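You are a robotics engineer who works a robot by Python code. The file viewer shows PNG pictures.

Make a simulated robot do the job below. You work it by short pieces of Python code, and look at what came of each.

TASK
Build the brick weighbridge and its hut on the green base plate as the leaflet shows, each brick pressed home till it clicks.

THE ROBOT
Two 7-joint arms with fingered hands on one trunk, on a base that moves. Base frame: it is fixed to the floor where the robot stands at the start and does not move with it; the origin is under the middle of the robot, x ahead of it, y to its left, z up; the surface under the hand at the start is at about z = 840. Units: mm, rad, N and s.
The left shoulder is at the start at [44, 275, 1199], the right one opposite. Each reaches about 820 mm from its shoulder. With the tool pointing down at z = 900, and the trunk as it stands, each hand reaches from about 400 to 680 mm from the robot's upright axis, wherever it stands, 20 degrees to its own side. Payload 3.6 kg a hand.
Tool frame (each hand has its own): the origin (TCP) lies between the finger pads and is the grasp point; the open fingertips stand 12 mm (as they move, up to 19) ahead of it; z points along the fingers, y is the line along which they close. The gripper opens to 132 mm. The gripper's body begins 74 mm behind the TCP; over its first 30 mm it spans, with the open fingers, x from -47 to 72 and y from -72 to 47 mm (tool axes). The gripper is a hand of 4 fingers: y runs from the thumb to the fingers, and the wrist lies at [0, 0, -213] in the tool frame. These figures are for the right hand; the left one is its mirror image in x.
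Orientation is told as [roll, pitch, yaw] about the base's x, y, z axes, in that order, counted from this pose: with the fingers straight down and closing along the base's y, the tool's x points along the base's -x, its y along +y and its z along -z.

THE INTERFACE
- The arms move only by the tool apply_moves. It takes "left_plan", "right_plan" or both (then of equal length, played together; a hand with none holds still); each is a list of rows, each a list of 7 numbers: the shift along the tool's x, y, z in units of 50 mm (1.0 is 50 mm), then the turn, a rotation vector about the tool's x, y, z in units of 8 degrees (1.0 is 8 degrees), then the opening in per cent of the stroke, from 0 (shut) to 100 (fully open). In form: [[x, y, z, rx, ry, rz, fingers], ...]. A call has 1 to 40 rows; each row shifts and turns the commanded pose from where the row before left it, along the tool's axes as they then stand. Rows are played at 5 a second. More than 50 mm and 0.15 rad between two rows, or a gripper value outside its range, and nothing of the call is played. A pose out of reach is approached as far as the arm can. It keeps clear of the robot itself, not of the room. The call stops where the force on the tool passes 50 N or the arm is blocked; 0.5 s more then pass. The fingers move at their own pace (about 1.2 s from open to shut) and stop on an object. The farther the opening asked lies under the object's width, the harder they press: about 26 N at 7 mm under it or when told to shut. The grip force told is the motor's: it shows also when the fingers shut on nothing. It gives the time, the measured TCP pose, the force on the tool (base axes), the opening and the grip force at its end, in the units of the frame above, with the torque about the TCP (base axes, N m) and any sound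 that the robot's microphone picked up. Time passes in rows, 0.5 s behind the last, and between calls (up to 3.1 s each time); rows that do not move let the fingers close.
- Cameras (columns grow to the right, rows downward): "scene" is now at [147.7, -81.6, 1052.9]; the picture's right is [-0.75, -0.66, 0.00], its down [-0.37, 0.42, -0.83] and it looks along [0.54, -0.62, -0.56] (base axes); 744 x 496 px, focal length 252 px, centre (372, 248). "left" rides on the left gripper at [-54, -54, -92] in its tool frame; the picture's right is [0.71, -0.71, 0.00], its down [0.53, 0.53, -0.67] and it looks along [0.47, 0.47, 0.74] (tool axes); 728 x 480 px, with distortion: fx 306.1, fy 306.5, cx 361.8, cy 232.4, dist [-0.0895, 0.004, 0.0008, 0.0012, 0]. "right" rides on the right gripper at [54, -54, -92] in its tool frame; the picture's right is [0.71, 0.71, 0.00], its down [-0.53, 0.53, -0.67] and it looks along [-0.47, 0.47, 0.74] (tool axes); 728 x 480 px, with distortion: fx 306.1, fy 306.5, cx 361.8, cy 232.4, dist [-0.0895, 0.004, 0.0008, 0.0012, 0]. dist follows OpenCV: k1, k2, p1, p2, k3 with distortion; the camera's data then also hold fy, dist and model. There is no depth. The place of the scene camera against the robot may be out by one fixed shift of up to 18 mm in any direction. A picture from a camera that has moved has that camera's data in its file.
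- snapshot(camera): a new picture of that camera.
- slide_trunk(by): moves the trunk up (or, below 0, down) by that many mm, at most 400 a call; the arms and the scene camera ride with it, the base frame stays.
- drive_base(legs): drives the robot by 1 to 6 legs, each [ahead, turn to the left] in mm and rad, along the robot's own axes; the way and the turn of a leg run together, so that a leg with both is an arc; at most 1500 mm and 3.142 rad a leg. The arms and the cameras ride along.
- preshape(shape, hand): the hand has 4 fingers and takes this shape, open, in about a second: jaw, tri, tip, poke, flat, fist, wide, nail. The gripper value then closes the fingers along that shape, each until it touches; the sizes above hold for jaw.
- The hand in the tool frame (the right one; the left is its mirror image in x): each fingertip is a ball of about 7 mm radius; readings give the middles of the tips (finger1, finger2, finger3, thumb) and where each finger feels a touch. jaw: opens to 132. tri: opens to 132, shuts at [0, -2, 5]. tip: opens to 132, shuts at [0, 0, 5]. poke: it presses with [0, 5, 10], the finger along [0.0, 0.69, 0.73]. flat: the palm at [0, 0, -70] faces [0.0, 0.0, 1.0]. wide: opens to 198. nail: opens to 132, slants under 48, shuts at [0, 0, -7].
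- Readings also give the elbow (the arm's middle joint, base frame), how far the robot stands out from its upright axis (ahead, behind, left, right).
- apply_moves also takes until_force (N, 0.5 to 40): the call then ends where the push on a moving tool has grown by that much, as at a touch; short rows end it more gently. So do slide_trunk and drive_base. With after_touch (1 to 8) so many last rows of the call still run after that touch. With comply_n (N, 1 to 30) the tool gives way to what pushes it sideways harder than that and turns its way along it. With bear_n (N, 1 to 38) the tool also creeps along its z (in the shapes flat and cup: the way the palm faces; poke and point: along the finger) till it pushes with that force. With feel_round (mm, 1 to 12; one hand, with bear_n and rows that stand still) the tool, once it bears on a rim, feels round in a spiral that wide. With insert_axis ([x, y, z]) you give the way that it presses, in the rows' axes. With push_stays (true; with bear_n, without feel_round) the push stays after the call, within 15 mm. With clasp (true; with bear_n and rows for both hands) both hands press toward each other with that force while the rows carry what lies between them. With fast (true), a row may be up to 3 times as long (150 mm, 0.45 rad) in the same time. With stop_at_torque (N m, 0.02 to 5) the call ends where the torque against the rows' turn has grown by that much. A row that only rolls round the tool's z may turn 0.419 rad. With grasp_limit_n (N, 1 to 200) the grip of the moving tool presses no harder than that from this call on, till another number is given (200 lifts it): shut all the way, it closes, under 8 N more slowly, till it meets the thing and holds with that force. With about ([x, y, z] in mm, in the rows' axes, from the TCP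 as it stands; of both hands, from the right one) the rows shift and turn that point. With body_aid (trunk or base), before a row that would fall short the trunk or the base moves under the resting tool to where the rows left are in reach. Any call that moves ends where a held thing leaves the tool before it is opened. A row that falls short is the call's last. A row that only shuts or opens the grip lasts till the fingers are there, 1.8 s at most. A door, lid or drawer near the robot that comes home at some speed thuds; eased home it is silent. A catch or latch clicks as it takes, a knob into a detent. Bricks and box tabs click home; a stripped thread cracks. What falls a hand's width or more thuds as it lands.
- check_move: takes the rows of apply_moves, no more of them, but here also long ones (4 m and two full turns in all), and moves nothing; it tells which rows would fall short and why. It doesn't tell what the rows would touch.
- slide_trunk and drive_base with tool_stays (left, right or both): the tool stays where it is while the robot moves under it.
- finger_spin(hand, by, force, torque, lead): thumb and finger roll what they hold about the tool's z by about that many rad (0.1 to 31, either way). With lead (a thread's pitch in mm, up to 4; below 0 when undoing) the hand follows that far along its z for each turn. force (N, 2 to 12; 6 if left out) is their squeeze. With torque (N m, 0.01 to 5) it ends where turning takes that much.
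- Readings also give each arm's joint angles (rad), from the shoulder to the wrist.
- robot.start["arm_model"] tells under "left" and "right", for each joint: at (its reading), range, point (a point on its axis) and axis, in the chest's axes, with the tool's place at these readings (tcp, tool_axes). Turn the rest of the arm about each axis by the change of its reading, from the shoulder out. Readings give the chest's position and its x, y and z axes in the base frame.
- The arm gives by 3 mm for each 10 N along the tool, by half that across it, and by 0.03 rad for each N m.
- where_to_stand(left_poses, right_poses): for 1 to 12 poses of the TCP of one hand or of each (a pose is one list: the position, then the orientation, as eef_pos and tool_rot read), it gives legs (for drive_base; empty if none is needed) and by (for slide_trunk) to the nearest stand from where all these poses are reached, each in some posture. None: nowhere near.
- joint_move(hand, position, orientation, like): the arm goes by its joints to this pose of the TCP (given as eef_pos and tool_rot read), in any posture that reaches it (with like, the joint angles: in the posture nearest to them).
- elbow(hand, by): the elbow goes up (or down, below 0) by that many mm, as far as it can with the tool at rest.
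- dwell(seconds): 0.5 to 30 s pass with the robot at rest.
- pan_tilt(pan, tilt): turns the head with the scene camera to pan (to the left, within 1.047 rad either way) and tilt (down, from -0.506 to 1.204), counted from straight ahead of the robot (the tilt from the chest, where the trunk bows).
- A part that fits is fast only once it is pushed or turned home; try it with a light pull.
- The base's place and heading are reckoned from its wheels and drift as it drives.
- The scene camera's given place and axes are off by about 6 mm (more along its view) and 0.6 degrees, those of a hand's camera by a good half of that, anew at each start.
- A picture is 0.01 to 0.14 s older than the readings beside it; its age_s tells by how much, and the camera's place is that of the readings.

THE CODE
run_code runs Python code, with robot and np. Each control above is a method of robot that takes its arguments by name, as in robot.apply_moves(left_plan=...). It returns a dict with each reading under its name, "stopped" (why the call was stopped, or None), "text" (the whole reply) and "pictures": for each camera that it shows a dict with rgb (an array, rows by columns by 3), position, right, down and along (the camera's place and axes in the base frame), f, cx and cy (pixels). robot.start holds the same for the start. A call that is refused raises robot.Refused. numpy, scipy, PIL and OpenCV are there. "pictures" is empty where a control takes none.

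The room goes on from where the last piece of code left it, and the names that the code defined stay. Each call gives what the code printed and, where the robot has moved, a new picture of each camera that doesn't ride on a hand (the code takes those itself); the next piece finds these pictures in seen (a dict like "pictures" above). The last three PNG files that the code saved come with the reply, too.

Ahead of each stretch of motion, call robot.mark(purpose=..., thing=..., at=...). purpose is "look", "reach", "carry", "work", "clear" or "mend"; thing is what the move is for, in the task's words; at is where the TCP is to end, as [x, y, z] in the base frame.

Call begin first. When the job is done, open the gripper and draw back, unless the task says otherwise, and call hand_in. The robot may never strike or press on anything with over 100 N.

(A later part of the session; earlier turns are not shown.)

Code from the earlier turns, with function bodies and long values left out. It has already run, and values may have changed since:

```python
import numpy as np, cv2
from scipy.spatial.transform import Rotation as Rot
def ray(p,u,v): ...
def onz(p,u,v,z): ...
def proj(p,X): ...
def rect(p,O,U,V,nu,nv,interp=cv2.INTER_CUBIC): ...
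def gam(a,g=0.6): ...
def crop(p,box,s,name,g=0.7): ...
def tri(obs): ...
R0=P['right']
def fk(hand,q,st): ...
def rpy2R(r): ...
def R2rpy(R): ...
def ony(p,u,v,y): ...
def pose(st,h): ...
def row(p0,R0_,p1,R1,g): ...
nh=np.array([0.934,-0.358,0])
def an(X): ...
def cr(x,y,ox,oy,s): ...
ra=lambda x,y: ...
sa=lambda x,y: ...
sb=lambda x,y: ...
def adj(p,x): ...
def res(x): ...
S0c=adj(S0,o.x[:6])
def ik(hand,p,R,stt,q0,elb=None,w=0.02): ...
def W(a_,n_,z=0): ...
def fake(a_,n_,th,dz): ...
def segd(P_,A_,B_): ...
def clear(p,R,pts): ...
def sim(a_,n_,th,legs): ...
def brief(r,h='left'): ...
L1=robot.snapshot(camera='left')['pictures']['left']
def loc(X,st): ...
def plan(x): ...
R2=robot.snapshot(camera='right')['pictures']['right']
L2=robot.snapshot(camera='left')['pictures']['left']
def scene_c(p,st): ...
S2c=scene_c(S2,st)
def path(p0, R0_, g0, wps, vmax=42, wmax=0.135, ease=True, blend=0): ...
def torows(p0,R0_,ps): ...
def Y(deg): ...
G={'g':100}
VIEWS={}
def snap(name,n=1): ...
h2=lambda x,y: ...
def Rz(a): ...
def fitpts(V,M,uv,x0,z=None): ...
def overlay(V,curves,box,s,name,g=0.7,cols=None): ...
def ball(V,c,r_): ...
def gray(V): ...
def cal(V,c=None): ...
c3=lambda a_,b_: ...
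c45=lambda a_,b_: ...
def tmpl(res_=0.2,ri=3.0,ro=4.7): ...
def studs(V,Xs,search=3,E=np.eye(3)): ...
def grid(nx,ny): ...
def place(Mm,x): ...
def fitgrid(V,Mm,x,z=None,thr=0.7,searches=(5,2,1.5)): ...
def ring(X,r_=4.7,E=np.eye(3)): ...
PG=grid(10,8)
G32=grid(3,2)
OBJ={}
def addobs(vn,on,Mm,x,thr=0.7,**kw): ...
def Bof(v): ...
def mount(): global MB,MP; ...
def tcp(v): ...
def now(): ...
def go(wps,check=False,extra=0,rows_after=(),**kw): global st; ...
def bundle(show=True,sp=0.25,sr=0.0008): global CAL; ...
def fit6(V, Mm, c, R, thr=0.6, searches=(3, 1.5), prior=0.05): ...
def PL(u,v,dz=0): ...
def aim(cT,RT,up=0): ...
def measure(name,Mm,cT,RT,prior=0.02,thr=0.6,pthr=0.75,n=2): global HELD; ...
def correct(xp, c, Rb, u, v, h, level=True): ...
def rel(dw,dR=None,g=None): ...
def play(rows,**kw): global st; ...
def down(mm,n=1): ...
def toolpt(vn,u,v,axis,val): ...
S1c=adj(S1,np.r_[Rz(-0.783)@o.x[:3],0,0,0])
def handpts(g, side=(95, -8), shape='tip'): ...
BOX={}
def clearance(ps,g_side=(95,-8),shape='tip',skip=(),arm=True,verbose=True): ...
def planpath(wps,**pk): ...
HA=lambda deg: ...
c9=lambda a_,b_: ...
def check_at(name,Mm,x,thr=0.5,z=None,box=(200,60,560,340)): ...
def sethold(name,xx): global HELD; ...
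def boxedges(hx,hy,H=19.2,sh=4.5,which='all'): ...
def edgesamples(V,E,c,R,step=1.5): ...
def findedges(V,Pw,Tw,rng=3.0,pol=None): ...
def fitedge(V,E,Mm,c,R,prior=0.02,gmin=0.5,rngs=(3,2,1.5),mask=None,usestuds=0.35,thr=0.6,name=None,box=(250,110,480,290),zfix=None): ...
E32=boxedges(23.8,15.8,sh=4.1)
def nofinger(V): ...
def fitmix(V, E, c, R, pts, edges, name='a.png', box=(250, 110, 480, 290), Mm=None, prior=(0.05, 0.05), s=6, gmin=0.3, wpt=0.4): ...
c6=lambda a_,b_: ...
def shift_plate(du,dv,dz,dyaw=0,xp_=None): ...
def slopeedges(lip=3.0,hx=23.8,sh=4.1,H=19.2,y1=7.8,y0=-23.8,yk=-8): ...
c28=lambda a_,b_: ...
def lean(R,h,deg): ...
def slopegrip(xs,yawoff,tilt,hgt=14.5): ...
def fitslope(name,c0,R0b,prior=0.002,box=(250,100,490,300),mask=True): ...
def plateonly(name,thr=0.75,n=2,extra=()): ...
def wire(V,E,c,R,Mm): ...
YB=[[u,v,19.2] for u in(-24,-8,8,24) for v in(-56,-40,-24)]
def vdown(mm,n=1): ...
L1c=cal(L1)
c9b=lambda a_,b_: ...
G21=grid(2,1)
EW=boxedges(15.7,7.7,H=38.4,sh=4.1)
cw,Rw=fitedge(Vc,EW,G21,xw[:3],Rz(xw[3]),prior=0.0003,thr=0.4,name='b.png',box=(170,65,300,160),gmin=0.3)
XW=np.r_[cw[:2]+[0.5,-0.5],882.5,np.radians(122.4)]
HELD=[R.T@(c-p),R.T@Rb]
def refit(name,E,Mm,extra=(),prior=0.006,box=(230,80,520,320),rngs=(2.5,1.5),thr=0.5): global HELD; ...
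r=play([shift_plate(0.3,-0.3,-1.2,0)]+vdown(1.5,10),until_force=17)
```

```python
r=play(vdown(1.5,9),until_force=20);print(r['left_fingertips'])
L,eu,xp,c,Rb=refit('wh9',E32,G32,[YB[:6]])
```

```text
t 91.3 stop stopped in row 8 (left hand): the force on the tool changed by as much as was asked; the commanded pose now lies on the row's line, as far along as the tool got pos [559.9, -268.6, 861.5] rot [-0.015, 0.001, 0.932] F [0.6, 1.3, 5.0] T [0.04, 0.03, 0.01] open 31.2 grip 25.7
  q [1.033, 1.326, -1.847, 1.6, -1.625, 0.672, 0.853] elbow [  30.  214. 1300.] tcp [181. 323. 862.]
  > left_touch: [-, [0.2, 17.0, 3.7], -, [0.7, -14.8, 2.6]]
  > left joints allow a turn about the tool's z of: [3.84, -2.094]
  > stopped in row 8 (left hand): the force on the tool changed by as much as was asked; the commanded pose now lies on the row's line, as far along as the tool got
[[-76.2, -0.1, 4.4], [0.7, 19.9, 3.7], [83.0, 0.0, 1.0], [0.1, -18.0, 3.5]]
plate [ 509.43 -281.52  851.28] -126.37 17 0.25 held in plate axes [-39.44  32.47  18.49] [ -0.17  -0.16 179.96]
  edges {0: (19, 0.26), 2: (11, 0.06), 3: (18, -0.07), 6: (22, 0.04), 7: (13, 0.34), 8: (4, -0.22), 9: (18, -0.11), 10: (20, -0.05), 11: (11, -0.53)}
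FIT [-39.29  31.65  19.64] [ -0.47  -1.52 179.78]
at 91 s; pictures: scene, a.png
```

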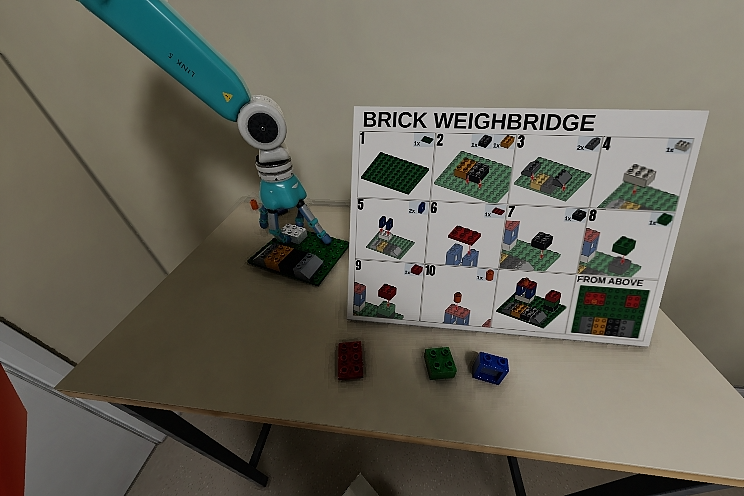

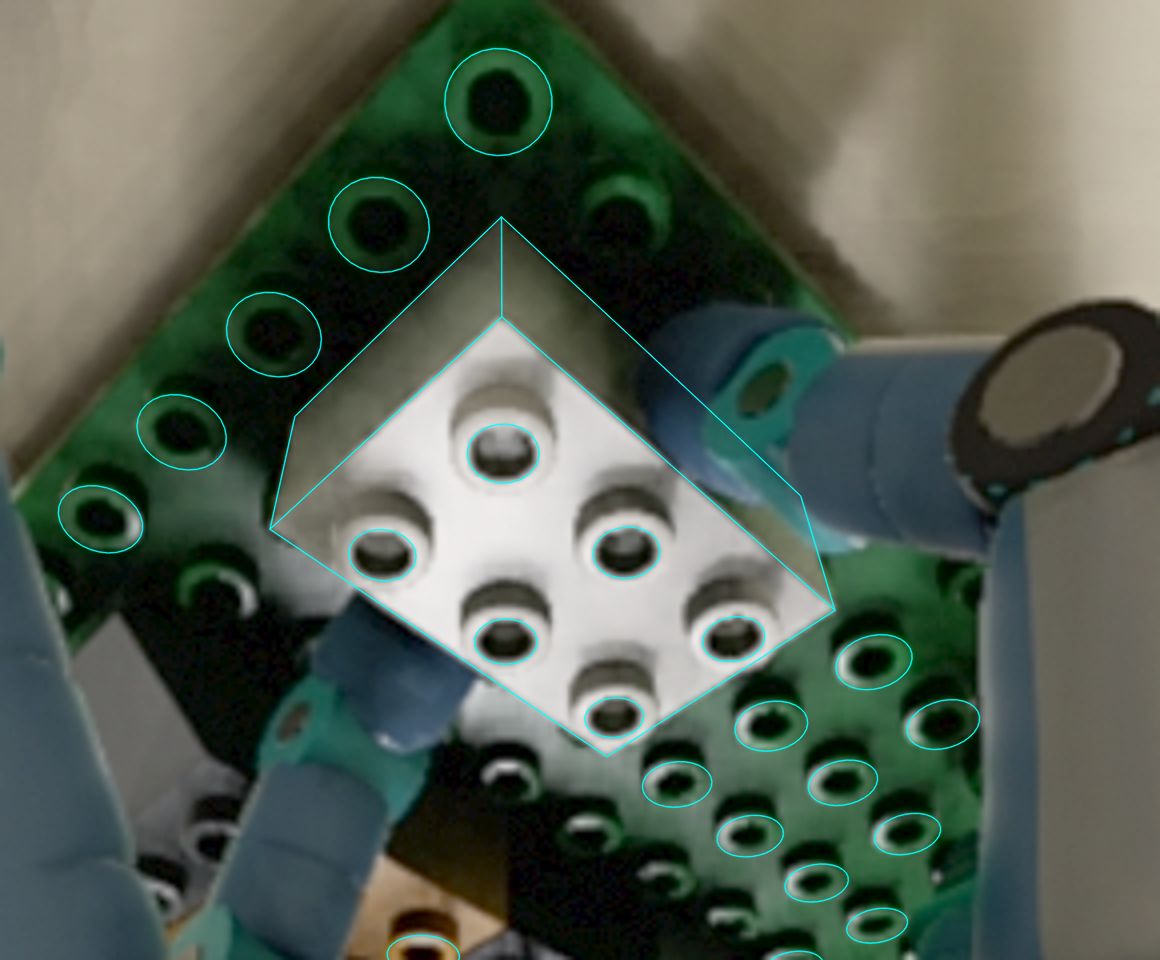

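```python
robot.mark(purpose='mend',thing='white 2x3 brick',at=[562,-266,865])
r=play([[0,0,-1.0/50,0,0,0,14],[0,0,0,0,0,0,30]])
rw=shift_plate(-4,0,4.6,0);rw[6]=30
r=play([rw,[0,0,0,0,0,0,30],[0,0,0,0,0,0,14]]);print(r['left_fingertips'])
robot.mark(purpose='work',thing='white 2x3 brick',at=[562,-266,864])
r=play(vdown(1.5,9),until_force=20);print(r['left_fingertips'])
V=snap('tmp');p,R=tcp(V);xp,_,_,_=fitgrid(cal(V),PG,OBJ['plate'],thr=0.75,searches=(4,2));HELD=[R.T@(xp[:3]+Rz(xp[3])@[-40,32,19.4]-p),R.T@Rz(xp[3]+np.pi)];print(HELD[0])
L,eu,xp,c,Rb=refit('wh10',E32,G32,[YB[:6]],prior=0.02)
```

```text
t 92.8 stop None pos [559.1, -269.7, 861.0] rot [-0.015, 0.001, 0.932] F [1.6, 0.2, 3.9] T [0.02, 0.01, -0.01] open 38.3 grip 0.1
  q [1.033, 1.328, -1.848, 1.606, -1.632, 0.67, 0.86] elbow [  27.  213. 1299.] tcp [182. 323. 861.]
  > left_touch: [-, [-1.2, 19.4, 8.6], -, [-1.4, -22.2, 11.6]]
  > left joints allow a turn about the tool's z of: [3.84, -2.094]
t 94.9 stop None pos [559.4, -266.1, 866.2] rot [-0.013, 0.003, 0.932] F [0.2, 0.2, -0.3] T [0.04, 0.0, 0.01] open 32.2 grip 26.0
  q [1.033, 1.342, -1.847, 1.614, -1.625, 0.674, 0.85] elbow [  29.  214. 1302.] tcp [178. 322. 866.]
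  > left_mean force: [0.09, 0.15, 0.5]
  > left_touch: [-, [0.6, 16.3, 4.1], -, [0.2, -16.3, 3.3]]
  > left joints allow a turn about the tool's z of: [3.84, -2.094]
[[-86.3, 0.2, -1.7], [0.6, 18.8, 4.5], [86.2, -0.4, -1.1], [0.0, -19.5, 2.9]]
t 97.3 stop stopped in row 9 (left hand): the force on the tool changed by as much as was asked; the commanded pose now lies on the row's line, as far along as the tool got pos [561.9, -266.2, 861.0] rot [-0.015, 0.003, 0.932] F [-0.6, 0.3, 6.1] T [0.02, 0.05, 0.02] open 32.7 grip 26.4
  q [1.025, 1.333, -1.84, 1.597, -1.618, 0.672, 0.838] elbow [  27.  212. 1298.] tcp [178. 324. 861.]
  > left_touch: [-, [0.0, 16.1, 3.2], -, [0.0, -15.9, 3.1]]
  > left joints allow a turn about the tool's z of: [3.84, -2.094]
  > heard: click
  > stopped in row 9 (left hand): the force on the tool changed by as much as was asked; the commanded pose now lies on the row's line, as far along as the tool got
[[-75.4, -0.4, 4.2], [-0.4, 18.6, 4.1], [75.7, 0.1, 4.5], [0.0, -19.5, 2.9]]
[ 3.07311681  1.18910202 -7.96008145]
plate [ 510.12 -280.08  850.45] -126.22 14 0.32 held in plate axes [-39.98  32.    19.4 ] [   0.      0.   -179.99]
  edges {0: (19, 0.19), 2: (11, 0.11), 3: (20, -0.04), 6: (21, -0.02), 7: (11, 0.22), 8: (4, 0.17), 9: (19, -0.12), 10: (20, 0.01), 11: (10, -0.17)}
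FIT [-39.97  31.9   19.02] [ -0.03   0.13 179.85]
at 97 s; pictures: scene, a.png
```

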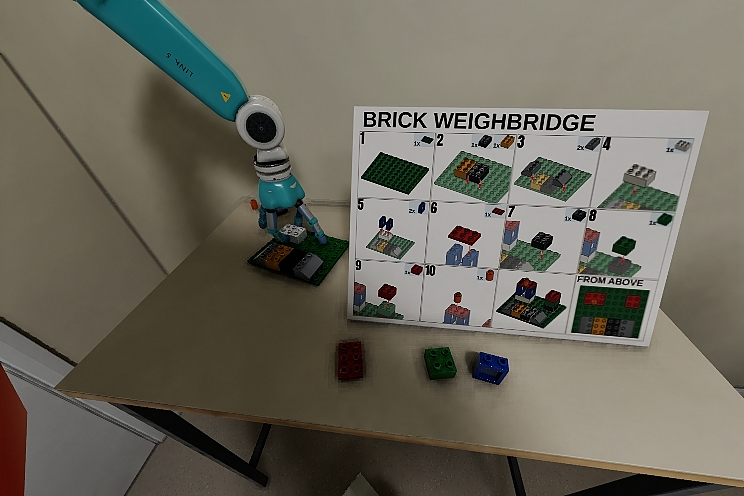

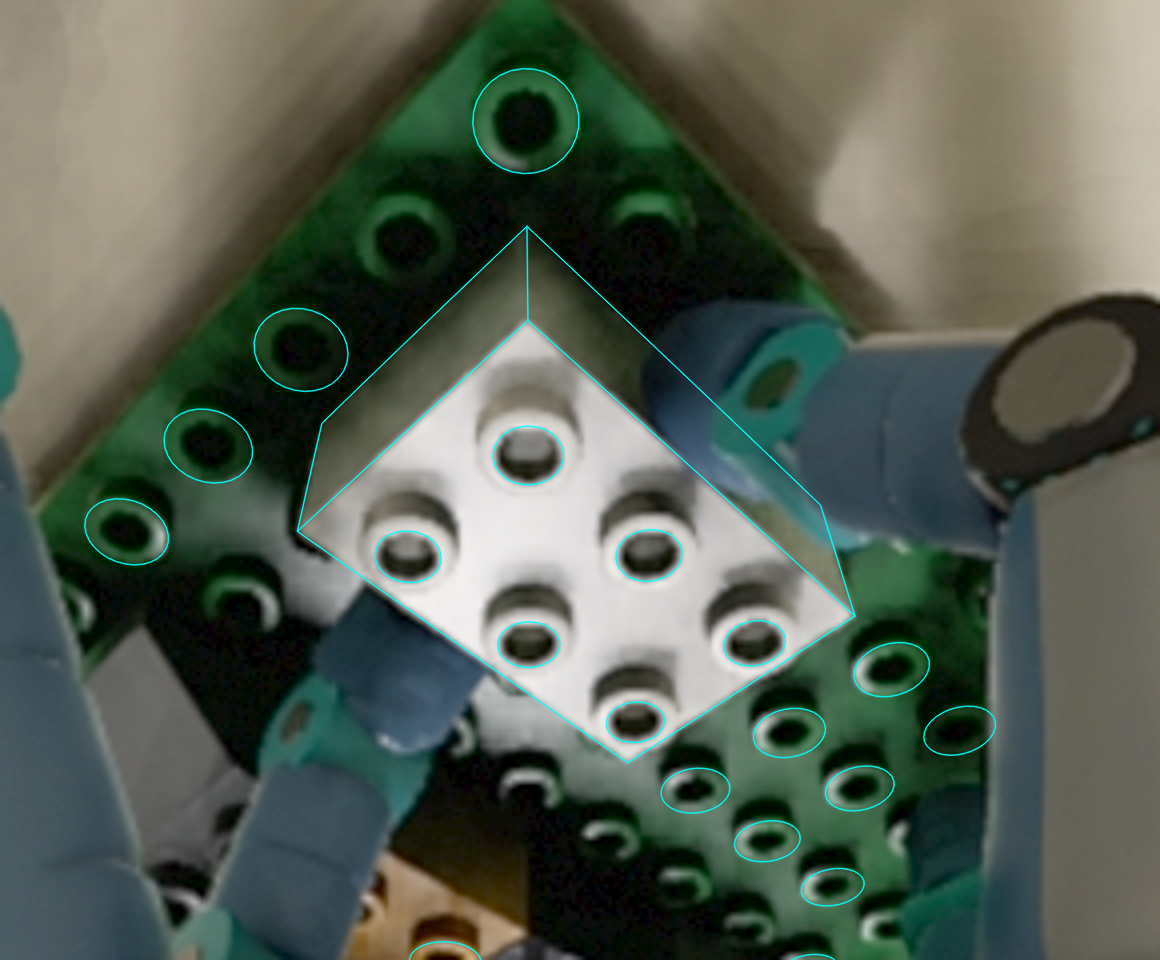

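```python
def vline(obs):
    A=[];b=[]
    for p_,u,v in obs:
        d=ray(p_,u,v);n_=np.array([-d[1],d[0]]);n_/=np.linalg.norm(n_);A.append(n_);b.append(n_@np.array(p_['position'])[:2])
    x_=np.linalg.lstsq(np.array(A),np.array(b),rcond=None)[0];return an([*x_,0]),(np.array(A)@x_-b).round(1)
F1=cal(VIEWS['sf1'])
print('left corner',vline([(F1,431,240),(F1,438,360),(cal(L1),145,196),(cal(L1),2,393),(cal(L2),181,357),(cal(L2),136,478),(S2c,2,54),(S2c,163,270),(R0,392,290),(R0,397,378)]))
print('left corner, hands only',vline([(F1,431,240),(F1,438,360),(cal(L1),145,196),(cal(L1),2,393),(cal(L2),181,357),(cal(L2),136,478),(R0,392,290),(R0,397,378)]))
print('right corner',vline([(S1c,369,5),(S1c,371,200),(R2,37,137),(R2,1,162),(S0c,742,16),(S0c,636,193)]),an(onz(R2,52,123,0)))
print('table back',[an(onz(F1,*h2(*q),840)) for q in [(575,490),(420,290),(335,165)]],[an(onz(cal(VIEWS['bk1']),*h2(*q),840)) for q in [(1060,10),(1063,240)]],[an(onz(R2,*q,840)) for q in [(370,298),(420,304)]])
print('front',[an(onz(R2,*q,840)) for q in [(411,160),(490,171),(700,212)]])
```

```text
left corner (array([-409.,  465.,    0.]), array([ -1.7,   2.6,  -3.7, -10.5,  -7.7, -10.8,   6. ,  10.9,   3.6,  11.5]))
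left corner, hands only (array([-445.,  477.,    0.]), array([-4.1,  0.5,  5.2, -1.9, -5.2, -8.4,  2.9, 11.1]))
right corner (array([2306.,  440.,    0.]), array([  2.5,  12.2,  -1.7,  -1.2, -12.2,   0.4])) [2448.  499.    0.]
table back [array([ 11., 463., 840.]), array([ 97., 469., 840.]), array([139., 470., 840.])] [array([246., 469., 840.]), array([312., 470., 840.])] [array([819., 466., 840.]), array([661., 470., 840.])]
front [array([829.,   5., 840.]), array([660.,  -3., 840.]), array([ 43., -16., 840.])]
at 97 s; pictures: none, as the robot has not moved
```

```python
WALL=480
for q in [(215,175),(370,125),(583,170),(478,218)]:
    d=Rw.T@ray(F1,*cr(*q,170,65,6));o_=Rw.T@(F1['position']-cw);s=np.sign(o_[1])*7.7;print((o_+d*(s-o_[1])/d[1]).round(1))
OBJ['plate']=np.array([509.5,-280.6,850.7,np.radians(-126.3)])
BOX['white']=(PL(-40,32),OBJ['plate'][3],24,16,870)
def wingrip(xw,yaw,lean_,hgt):
    R=lean(Y(yaw),nh,lean_);return np.r_[xw[:2],840+hgt]-4.7*R[:,2],R
for yaw in(-147.6,122.4):
    pG,RG=wingrip(XW,yaw,7,33)
    p,R=now()
    wps=[(p+[0,0,45],R,100),(W(120,375,930),lean(Y(yaw),nh,7),45),(pG+[0,0,36]-nh*4,RG,38),(pG,RG,38)]
    if yaw<0:wps.insert(1,(W(150,335,930),Y(-47),70))
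    clearance(planpath(wps),shape='jaw');go(wps,check=True)
crop(VIEWS['sf1'],(170,65,300,160),10,'a.png',0.5)
```

```text
[-10.8   7.7 -10.9]
[-10.8   7.7 -36.7]
[ 10.5   7.7 -36.1]
[ 10.8   7.7 -13.8]
{'wall': (4.4, 30), 'table': (22.6, 30), 'black': (36.0, 6), 'winF': (8.4, 30), 'round': (34.9, 30), 'white': (8.8, 0), 'yellow': (8.4, 0), 'plate': (18.7, 0), 'slopeR': (41.9, 4), 'slopeL': (3.9, 0), '-ik': (-49.5, 30)} q [ 0.69  1.31 -1.28  1.2  -1.56  0.84 -2.97] elbow [   1.  190. 1257.]
31 rows: left hand would fall short: row 30, 31 (row 30: joint 7 at its end (1 is at the shoulder); short by 21.0 mm and 0.0 rad; another posture of the arm reaches the last pose; with body_aid the robot looks for a place from which the rows are in reach)
left fingertips at the last pose, as now bent (base frame): [[620.0, -277.0, 866.0], [693.0, -253.0, 874.0], [746.0, -197.0, 876.0], [673.0, -221.0, 870.0]]
{'wall': (4.4, 13), 'table': (22.6, 13), 'black': (36.0, 0), 'winF': (8.4, 13), 'round': (34.9, 13), 'white': (8.8, 0), 'yellow': (8.4, 0), 'plate': (18.7, 0), 'slopeL': (3.9, 0), '-ik': (-0.0, 13)} q [ 0.96  1.32 -1.76  1.2  -1.31  0.66  1.54] elbow [  24.  209. 1289.]
14 rows: every row is in reach
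left fingertips at the last pose, as now bent (base frame): [[643.0, -174.0, 864.0], [666.0, -247.0, 870.0], [722.0, -300.0, 878.0], [698.0, -227.0, 873.0]]
at 97 s; pictures: scene, a.png
```

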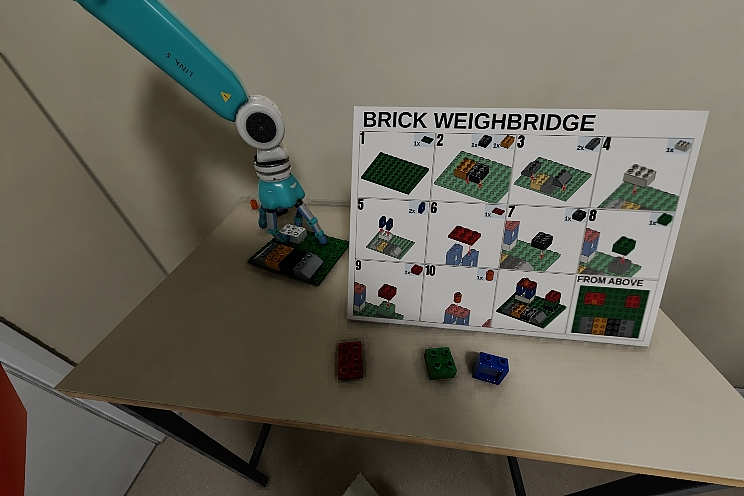

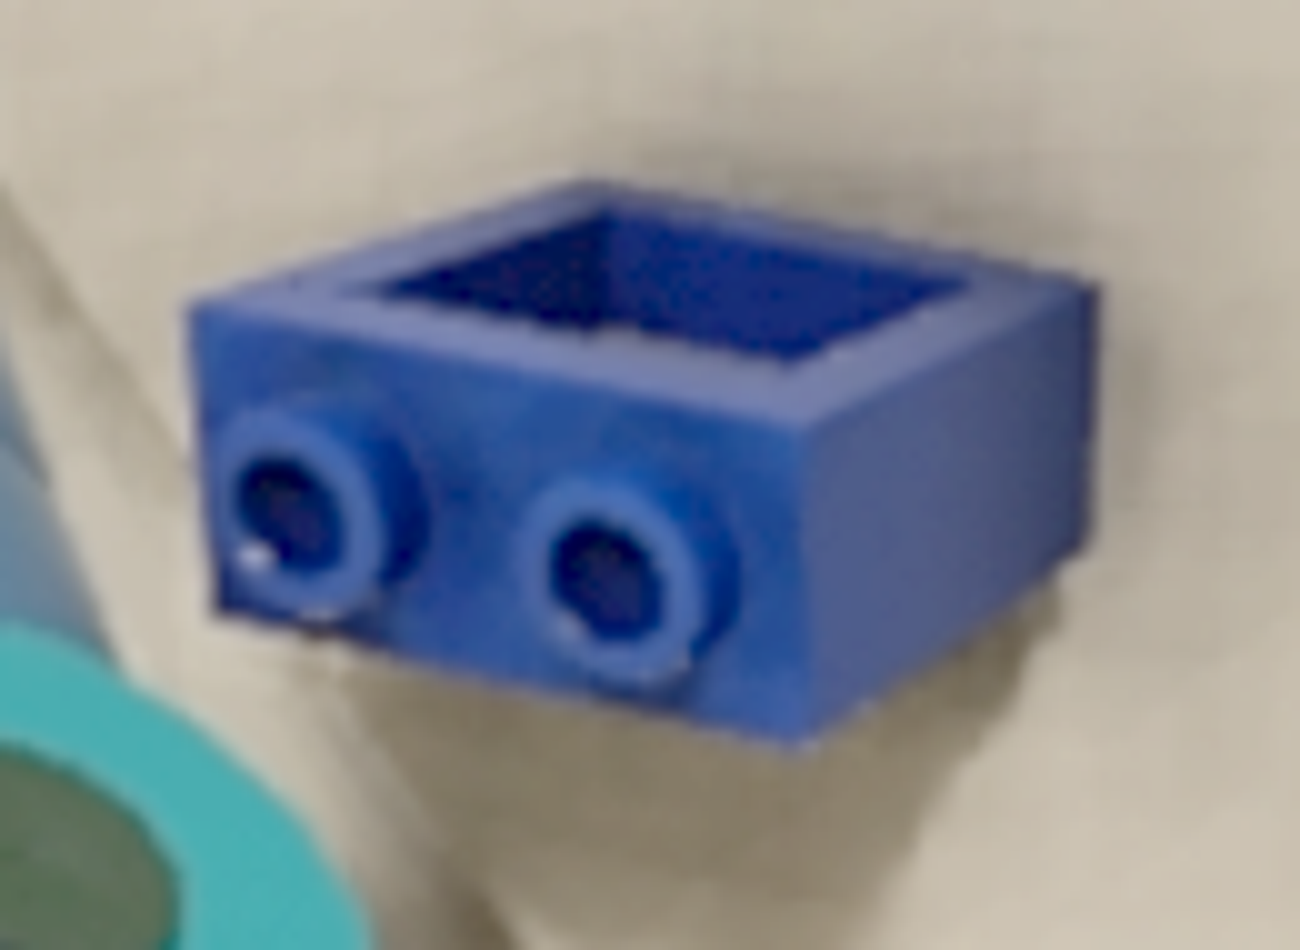

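```python
robot.mark(purpose='clear',thing='white 2x3 brick',at=[562,-266,915])
r=play(vdown(-1.5)+[[0,0,0,0,0,0,34]])
p,R=now();r=go([(p+[0,0,30],R,40),(W(165,332,922),Y(68),60)])
robot.mark(purpose='reach',thing='blue window, right side of the hut',at=wingrip(XW,122.4,7,34)[0].round().tolist())
r=robot.preshape(shape='jaw',hand='left');st=r;brief(r);G['g']=r['left_opening']/1.32;print(r['left_fingertips'])
pG,RG=wingrip(XW,122.4,7,34)
wps=[(W(128,378,925),lean(Y(105),nh,6),50),(pG+[0,0,34]-nh*6,RG,38)]
b=clearance(planpath(wps),shape='jaw');r=go(wps);print(r['left_fingertips'])
V=snap('wf1',2);crop(V,(0,0,728,480),2,'l.png',0.7)
```

```text
t 98.9 stop None pos [562.0, -265.2, 862.7] rot [-0.013, 0.003, 0.932] F [2.7, -0.4, 4.9] T [0.09, 0.12, 0.02] open 45.6 grip 0.2
  q [1.026, 1.337, -1.84, 1.6, -1.616, 0.674, 0.838] elbow [  27.  212. 1298.] tcp [177. 324. 863.]
  > left_touch: [-, [1.0, 26.9, 12.2], -, -]
  > left joints allow a turn about the tool's z of: [3.84, -2.094]
t 100.2 stop None pos [572.1, -257.0, 918.0] rot [0.006, -0.002, 1.186] F [-0.3, -0.1, 0.3] T [0.0, -0.01, -0.01] open 78.5 grip 0.1
  q [1.1, 1.47, -1.799, 1.691, -1.543, 0.796, 1.009] elbow [   5.  200. 1335.] tcp [165. 330. 918.]
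  > left joints allow a turn about the tool's z of: [4.014, -1.92]
  tcp [ 573.39 -255.83  919.85] err [-0.63  1.64 -2.15] [0.0023 0.0055 0.0005] rows 4
t 101.1 stop None pos [571.9, -256.9, 918.1] rot [0.004, -0.002, 1.188] F [-0.1, 0.4, -0.3] T [0.01, 0.0, 0.0] open 129.2 grip 0.0
  q [1.1, 1.47, -1.799, 1.693, -1.545, 0.794, 1.012] elbow [   5.  200. 1335.] tcp [165. 330. 918.]
[[-73.6, -0.4, 5.1], [-0.5, 72.0, 5.2], [73.9, 0.1, 5.3], [0.5, -72.8, 4.8]]
{'wall': (10.4, 8), 'winF': (22.8, 8), 'white': (38.2, 3), 'yellow': (38.5, 0), 'slopeL': (38.0, 0), '-ik': (-0.0, 8)} q [ 1.02  1.42 -1.77  1.34 -1.37  0.7   1.61] elbow [   8.  204. 1318.]
t 103.5 stop None pos [676.7, -235.6, 912.2] rot [-0.073, 0.103, 2.131] F [-0.5, 0.8, 0.0] T [-0.01, -0.01, -0.05] open 47.2 grip 0.0
  q [1.042, 1.426, -1.791, 1.344, -1.365, 0.696, 1.613] elbow [   9.  204. 1320.] tcp [108. 420. 912.]
  > left joints allow a turn about the tool's z of: [4.538, -1.396]
  tcp [ 679.62 -234.09  911.51] err [ 1.28  0.12 -1.16] [-0.0035 -0.0015 -0.0003] rows 9
[[-29.7, -1.0, 5.5], [0.1, 30.1, 4.6], [28.5, -0.5, 5.3], [0.0, -29.6, 4.9]]
at 103 s; pictures: scene, l.png
```

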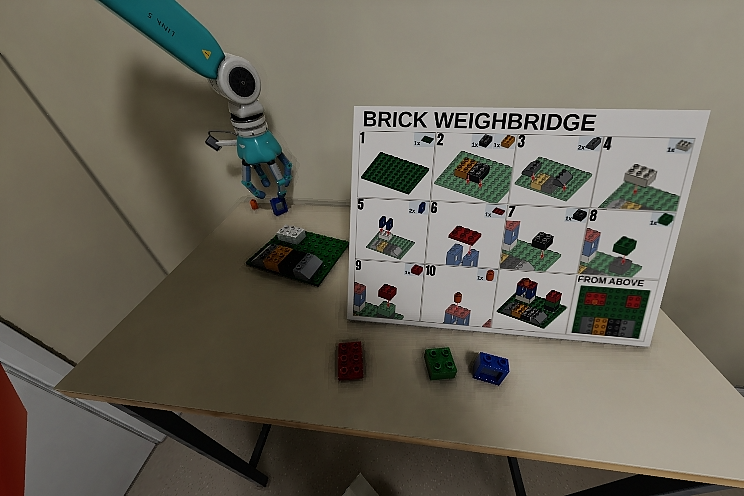

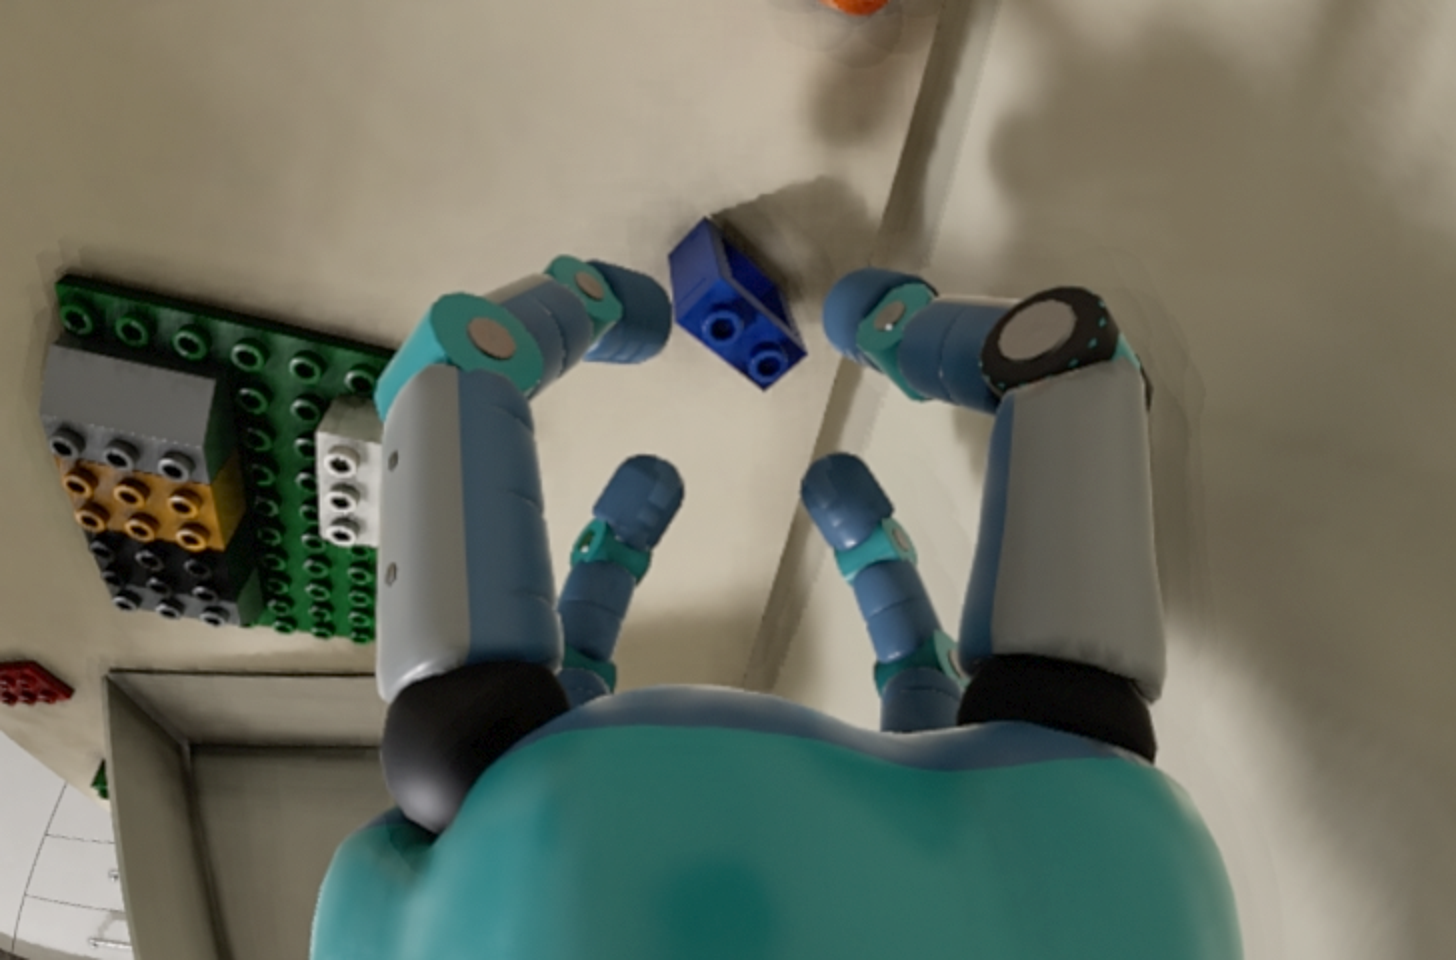

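```python
def fitwin(name,c0,R0b,prior=0.0003,box=(290,90,450,290),n=2,new=True,rngs=(3,2,1.5),zfix=None,s0=(4,2)):
    V=snap(name,n) if new else VIEWS[name];Vc=cal(V);p,R=tcp(V)
    xx,uv,ok,e=fitgrid(Vc,G21,np.r_[c0,Rot.from_matrix(R0b).as_euler('xyz')[2]],z=c0[2],thr=0.4,searches=s0)
    c1=xx[:3] if ok.sum()==2 else c0
    a_=Vc['rgb'].astype(float);m=cv2.dilate(((a_[...,2]>1.45*a_[...,1])&(a_[...,2]>1.6*a_[...,0])).astype(np.uint8),np.ones((5,5)))
    msk=lambda q,Id:m[q[:,1].round().astype(int),q[:,0].round().astype(int)]>0
    c,Rb=fitedge(Vc,EW,G21,c1,R0b,prior=prior,thr=0.4,name='a.png',box=box,gmin=0.3,rngs=rngs,zfix=zfix,mask=msk)
    print('window',c.round(2),Rot.from_matrix(Rb).as_euler('xyz',degrees=True).round(2),'in tool',(R.T@(c-p)).round(2),ok.sum(),'pinch',(Rb.T@(p+4.7*R[:,2]-c)).round(2))
    return c,Rb
c,Rb=fitwin('wf1',XW[:3],Rz(XW[3]),new=False)
```

```text
edges {0: (19, 0.15), 2: (18, -0.05), 3: (9, -0.16), 6: (19, -0.11), 7: (5, 1.27), 8: (3, 0.55), 9: (9, 0.23), 10: (9, -0.17), 11: (23, 0.17)}
window [ 683.7  -237.51  879.43] [  0.    -0.   122.91] in tool [ 1.78  0.72 32.46] 2 pinch [ 4.61  1.23 27.42]
at 103 s; pictures: a.png
```

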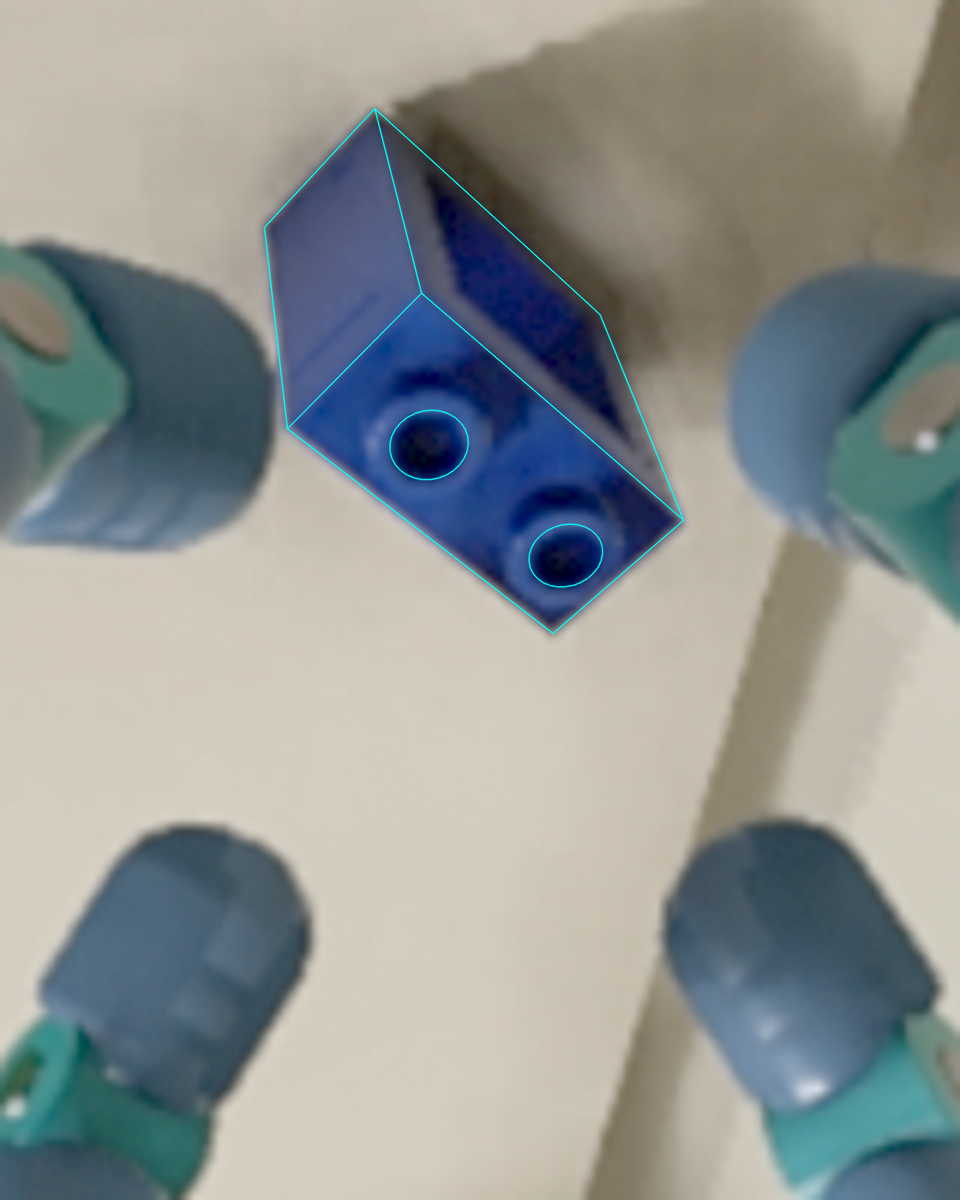

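```python
A_,B_=cal(VIEWS['sf1']),cal(VIEWS['wf1'])
f10=lambda a_,b_:cr(a_,b_,170,65,10);f6=lambda a_,b_:cr(a_,b_,290,90,6)
print('studs',[tri([(A_,*f10(*a_)),(B_,*f6(*b_))]) for a_,b_ in [((293,513),(566,555)),((607,578),(429,444))]])
print('top corners',[tri([(A_,*f10(*a_)),(B_,*f6(*b_))]) for a_,b_ in [((187,303),(553,634)),((803,427),(287,428)),((803,748),(421,293)),((212,618),(684,519))]])
print('bottom',[tri([(A_,*f10(*a_)),(B_,*f6(*b_))]) for a_,b_ in [((1103,284),(264,227)),((1090,550),(375,108))]])
for hx,hy,H in[(15.7,7.7,38.4),(15.9,7.9,38.4),(16,8,38.4)]:
    E_=boxedges(hx,hy,H=H,sh=4.1)
    for Vv in(A_,B_):print(hx,fitedge(Vv,E_,G21,c,Rb,prior=0.0003,thr=0.4,gmin=0.3)[0].round(1))
```

```text
studs [(array([ 687.88511101, -242.78741688,  880.951473  ]), [0.3, 0.3]), (array([ 679.27812612, -229.41692841,  881.02055212]), [0.3, 0.3])]
top corners [(array([ 685.53667291, -253.208784  ,  877.0360608 ]), [0.4, 0.4]), (array([ 668.72869369, -226.99547976,  877.2112358 ]), [0.4, 0.4]), (array([ 681.42997575, -218.68670648,  877.45619524]), [0.4, 0.4]), (array([ 698.44306588, -245.10353855,  876.84275289]), [0.3, 0.3])]
bottom [(array([ 668.69963197, -227.01427626,  839.40955495]), [0.4, 0.4]), (array([ 681.48947435, -218.87977028,  839.1074182 ]), [0.4, 0.4])]
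  edges {0: (19, 0.22), 1: (19, -0.07), 2: (22, 0.06), 3: (9, 0.16), 5: (24, 0.03), 6: (19, 0.13), 9: (8, -0.25), 10: (9, 0.03), 11: (24, -0.16)}
15.7 [ 684.  -236.1  880.1]
  edges {0: (19, 0.15), 2: (18, -0.05), 3: (9, -0.13), 6: (19, -0.08), 7: (7, 1.16), 8: (18, 0.03), 9: (9, 0.24), 10: (9, -0.13), 11: (23, 0.19)}
15.7 [ 683.7 -237.5  879.5]
  edges {0: (10, -0.65), 1: (9, 0.08), 2: (17, 0.02), 3: (8, 0.21), 5: (24, 0.03), 6: (12, 0.11), 9: (8, 0.04), 10: (9, -0.03), 11: (2, -1.19)}
15.9 [ 683.5 -236.8  879.6]
  edges {0: (20, 0.31), 2: (18, -0.14), 3: (9, -0.29), 6: (20, 0.05), 7: (7, -0.13), 8: (19, 0.09), 9: (9, 0.2), 10: (9, -0.48), 11: (24, 0.2)}
15.9 [ 683.7 -238.7  877.5]
  edges {0: (8, -0.62), 1: (9, 0.03), 2: (17, 0.02), 3: (8, 0.2), 5: (24, 0.03), 6: (12, 0.3), 9: (8, 0.11), 10: (9, -0.07), 11: (2, -1.23)}
16 [ 684.  -236.9  878.9]
  edges {0: (20, 0.37), 2: (18, -0.14), 3: (9, -0.4), 6: (20, 0.05), 7: (10, 0.98), 8: (19, 0.08), 9: (9, 0.15), 10: (9, -0.79), 11: (24, 0.21)}
16 [ 683.7 -239.6  876.1]
at 103 s; pictures: none, as the robot has not moved
```

```python
EW=boxedges(15.62,7.62,H=38.1,sh=4.0)
c,Rb=fitwin('wf1',c,Rb,new=False)
RG=lean(Y(122.8),nh,7);pG=np.array([c[0],c[1]+0.3,881.3-7.8])-4.7*RG[:,2]
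wps=[(pG+[0,0,16],RG,42,20),(pG,RG,42,16)];clearance(planpath(wps),shape='jaw');r=go(wps);print(r['left_fingertips'])
c,Rb=fitwin('wf2',np.r_[c[:2],881.5],Rb,box=(270,110,470,310))
```

```text
edges {0: (19, 0.12), 2: (18, -0.03), 3: (9, -0.11), 6: (19, -0.16), 7: (6, 1.14), 8: (3, 0.46), 9: (9, 0.27), 10: (9, -0.14), 11: (24, 0.15)}
window [ 683.68 -236.95  880.22] [  0.   -0.  122.8] in tool [ 1.38  0.38 31.65] 2 pinch [ 4.12  1.53 26.63]
{'wall': (4.2, 1), 'table': (22.8, 1), 'winF': (10.7, 1), 'round': (33.6, 1), 'plate': (44.0, 1), '-ik': (-0.0, 1)} q [ 0.97  1.33 -1.78  1.21 -1.31  0.66  1.56] elbow [  24.  210. 1291.]
t 104.3 stop None pos [682.5, -238.3, 879.5] rot [-0.073, 0.1, 2.14] F [0.4, -0.3, -0.1] T [0.02, 0.0, -0.01] open 55.6 grip 0.1
  q [0.976, 1.337, -1.777, 1.23, -1.326, 0.658, 1.574] elbow [  23.  208. 1296.] tcp [108. 427. 880.]
  > left joints allow a turn about the tool's z of: [4.538, -1.745]
  tcp [ 683.01 -236.78  880.17] err [-0.13 -0.34  2.  ] [-0.0022 -0.0016  0.0006] rows 2
[[-34.1, 0.6, 5.3], [-0.7, 33.9, 4.5], [34.3, 0.0, 4.5], [0.6, -35.2, 5.0]]
  edges {0: (19, 0.06), 2: (24, -0.04), 3: (9, 0.04), 6: (19, -0.19), 7: (5, -0.46), 8: (5, 0.23), 9: (9, 0.83), 10: (9, -0.09), 11: (24, 0.14)}
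window [ 682.76 -236.77  882.57] [  0.   -0.  123.1] in tool [ 0.09  0.03 -2.41] 2 pinch [-0.63 -0.54 -7.06]
at 104 s; pictures: scene, a.png
```

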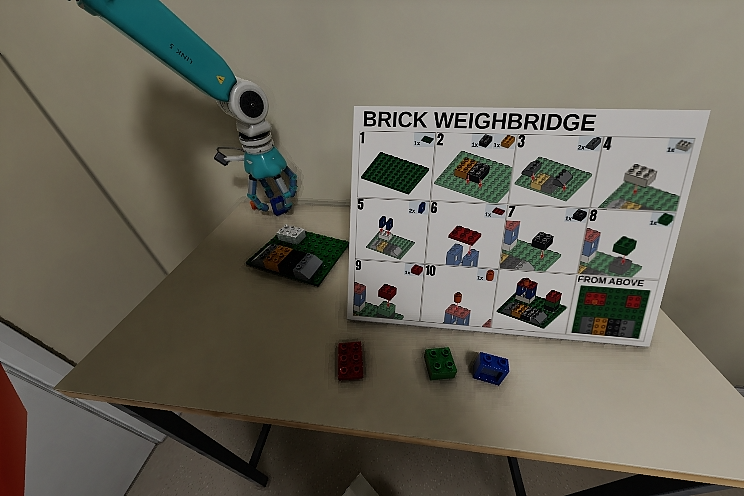

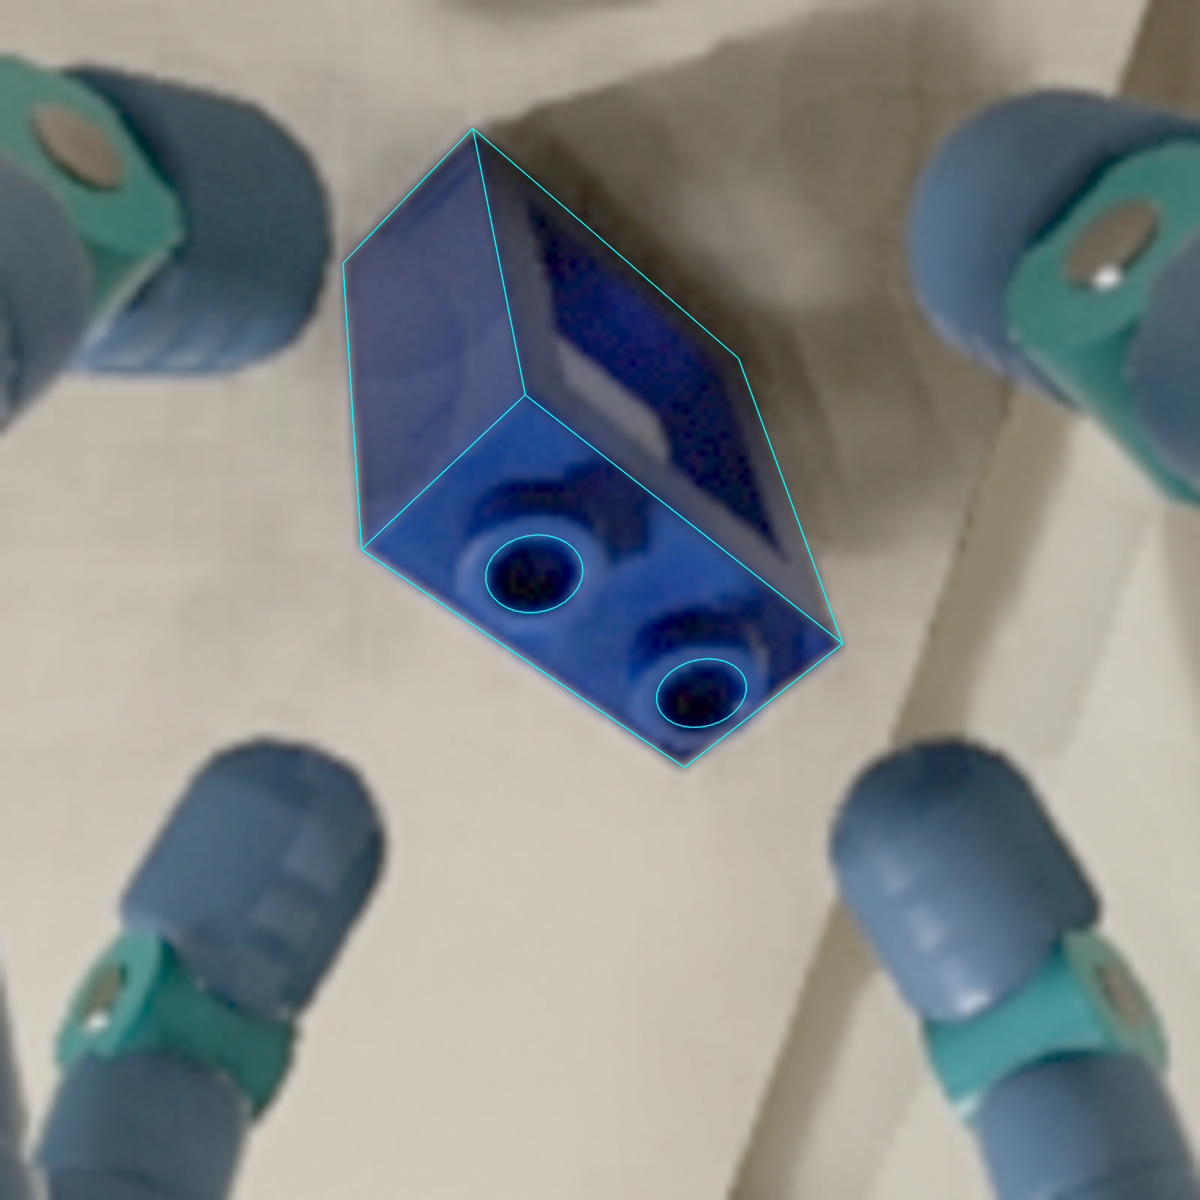

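```python
Vc=cal(VIEWS['wf2'])
def onobj(Vc,c,Rb,uv,ax,val):
    d=Rb.T@ray(Vc,*uv);o_=Rb.T@(Vc['position']-c);return (o_+d*(val-o_[ax])/d[ax]).round(1)
print('sill',[onobj(Vc,c,Rb,cr(*q,270,110,6),2,-36.3) for q in [(530,203),(562,342),(660,420)]])
print('other side',[onobj(L1c,c,Rb,c9b(*q),2,-36.3) for q in [(490,440),(478,457),(565,527),(590,525)]])
r=play([[*rel([0,0,-2.0])[:6],36],[0,0,0,0,0,0,0]],grasp_limit_n=16);print(r['left_fingertips'])
c,Rb=fitwin('wf3',c,Rb,prior=0.03,box=(270,110,470,310),rngs=(4,3,2,1.5))
```

```text
sill [array([ 10.4,  -7.7, -36.3]), array([ -0. ,  -0.7, -36.3]), array([-11.6,  -0.9, -36.3])]
other side [array([-11.6,   6.2, -36.3]), array([-11.7,   1.1, -36.3]), array([  8.4,   4.1, -36.3]), array([ 11.9,   8.8, -36.3])]
t 106.4 stop None pos [681.4, -238.0, 877.6] rot [-0.073, 0.1, 2.14] F [0.6, 0.0, -0.2] T [0.02, -0.01, 0.01] open 15.2 grip 16.1
  q [0.972, 1.335, -1.777, 1.229, -1.328, 0.653, 1.574] elbow [  23.  208. 1296.] tcp [108. 425. 878.]
  > left_touch: [[-15.7, 0.3, 6.1], [-0.2, 8.9, 3.1], [15.5, 0.0, 5.5], [-0.4, -6.9, 4.8]]
  > left joints allow a turn about the tool's z of: [4.538, -1.745]
[[-20.1, -0.1, 5.2], [0.0, 11.5, 5.6], [21.0, 0.3, 4.2], [-0.3, -11.0, 5.1]]
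  edges {0: (19, -0.51), 2: (10, -0.43), 3: (5, 0.39), 6: (16, 0.02), 7: (2, -0.28), 8: (2, 0.48), 9: (9, -0.22), 10: (4, 0.05), 11: (17, 0.06)}
window [ 682.9  -236.83  884.45] [  2.22   2.18 121.96] in tool [ 1.03  0.18 -6.26] 2 pinch [  0.36  -1.41 -10.91]
at 106 s; pictures: scene, a.png
```

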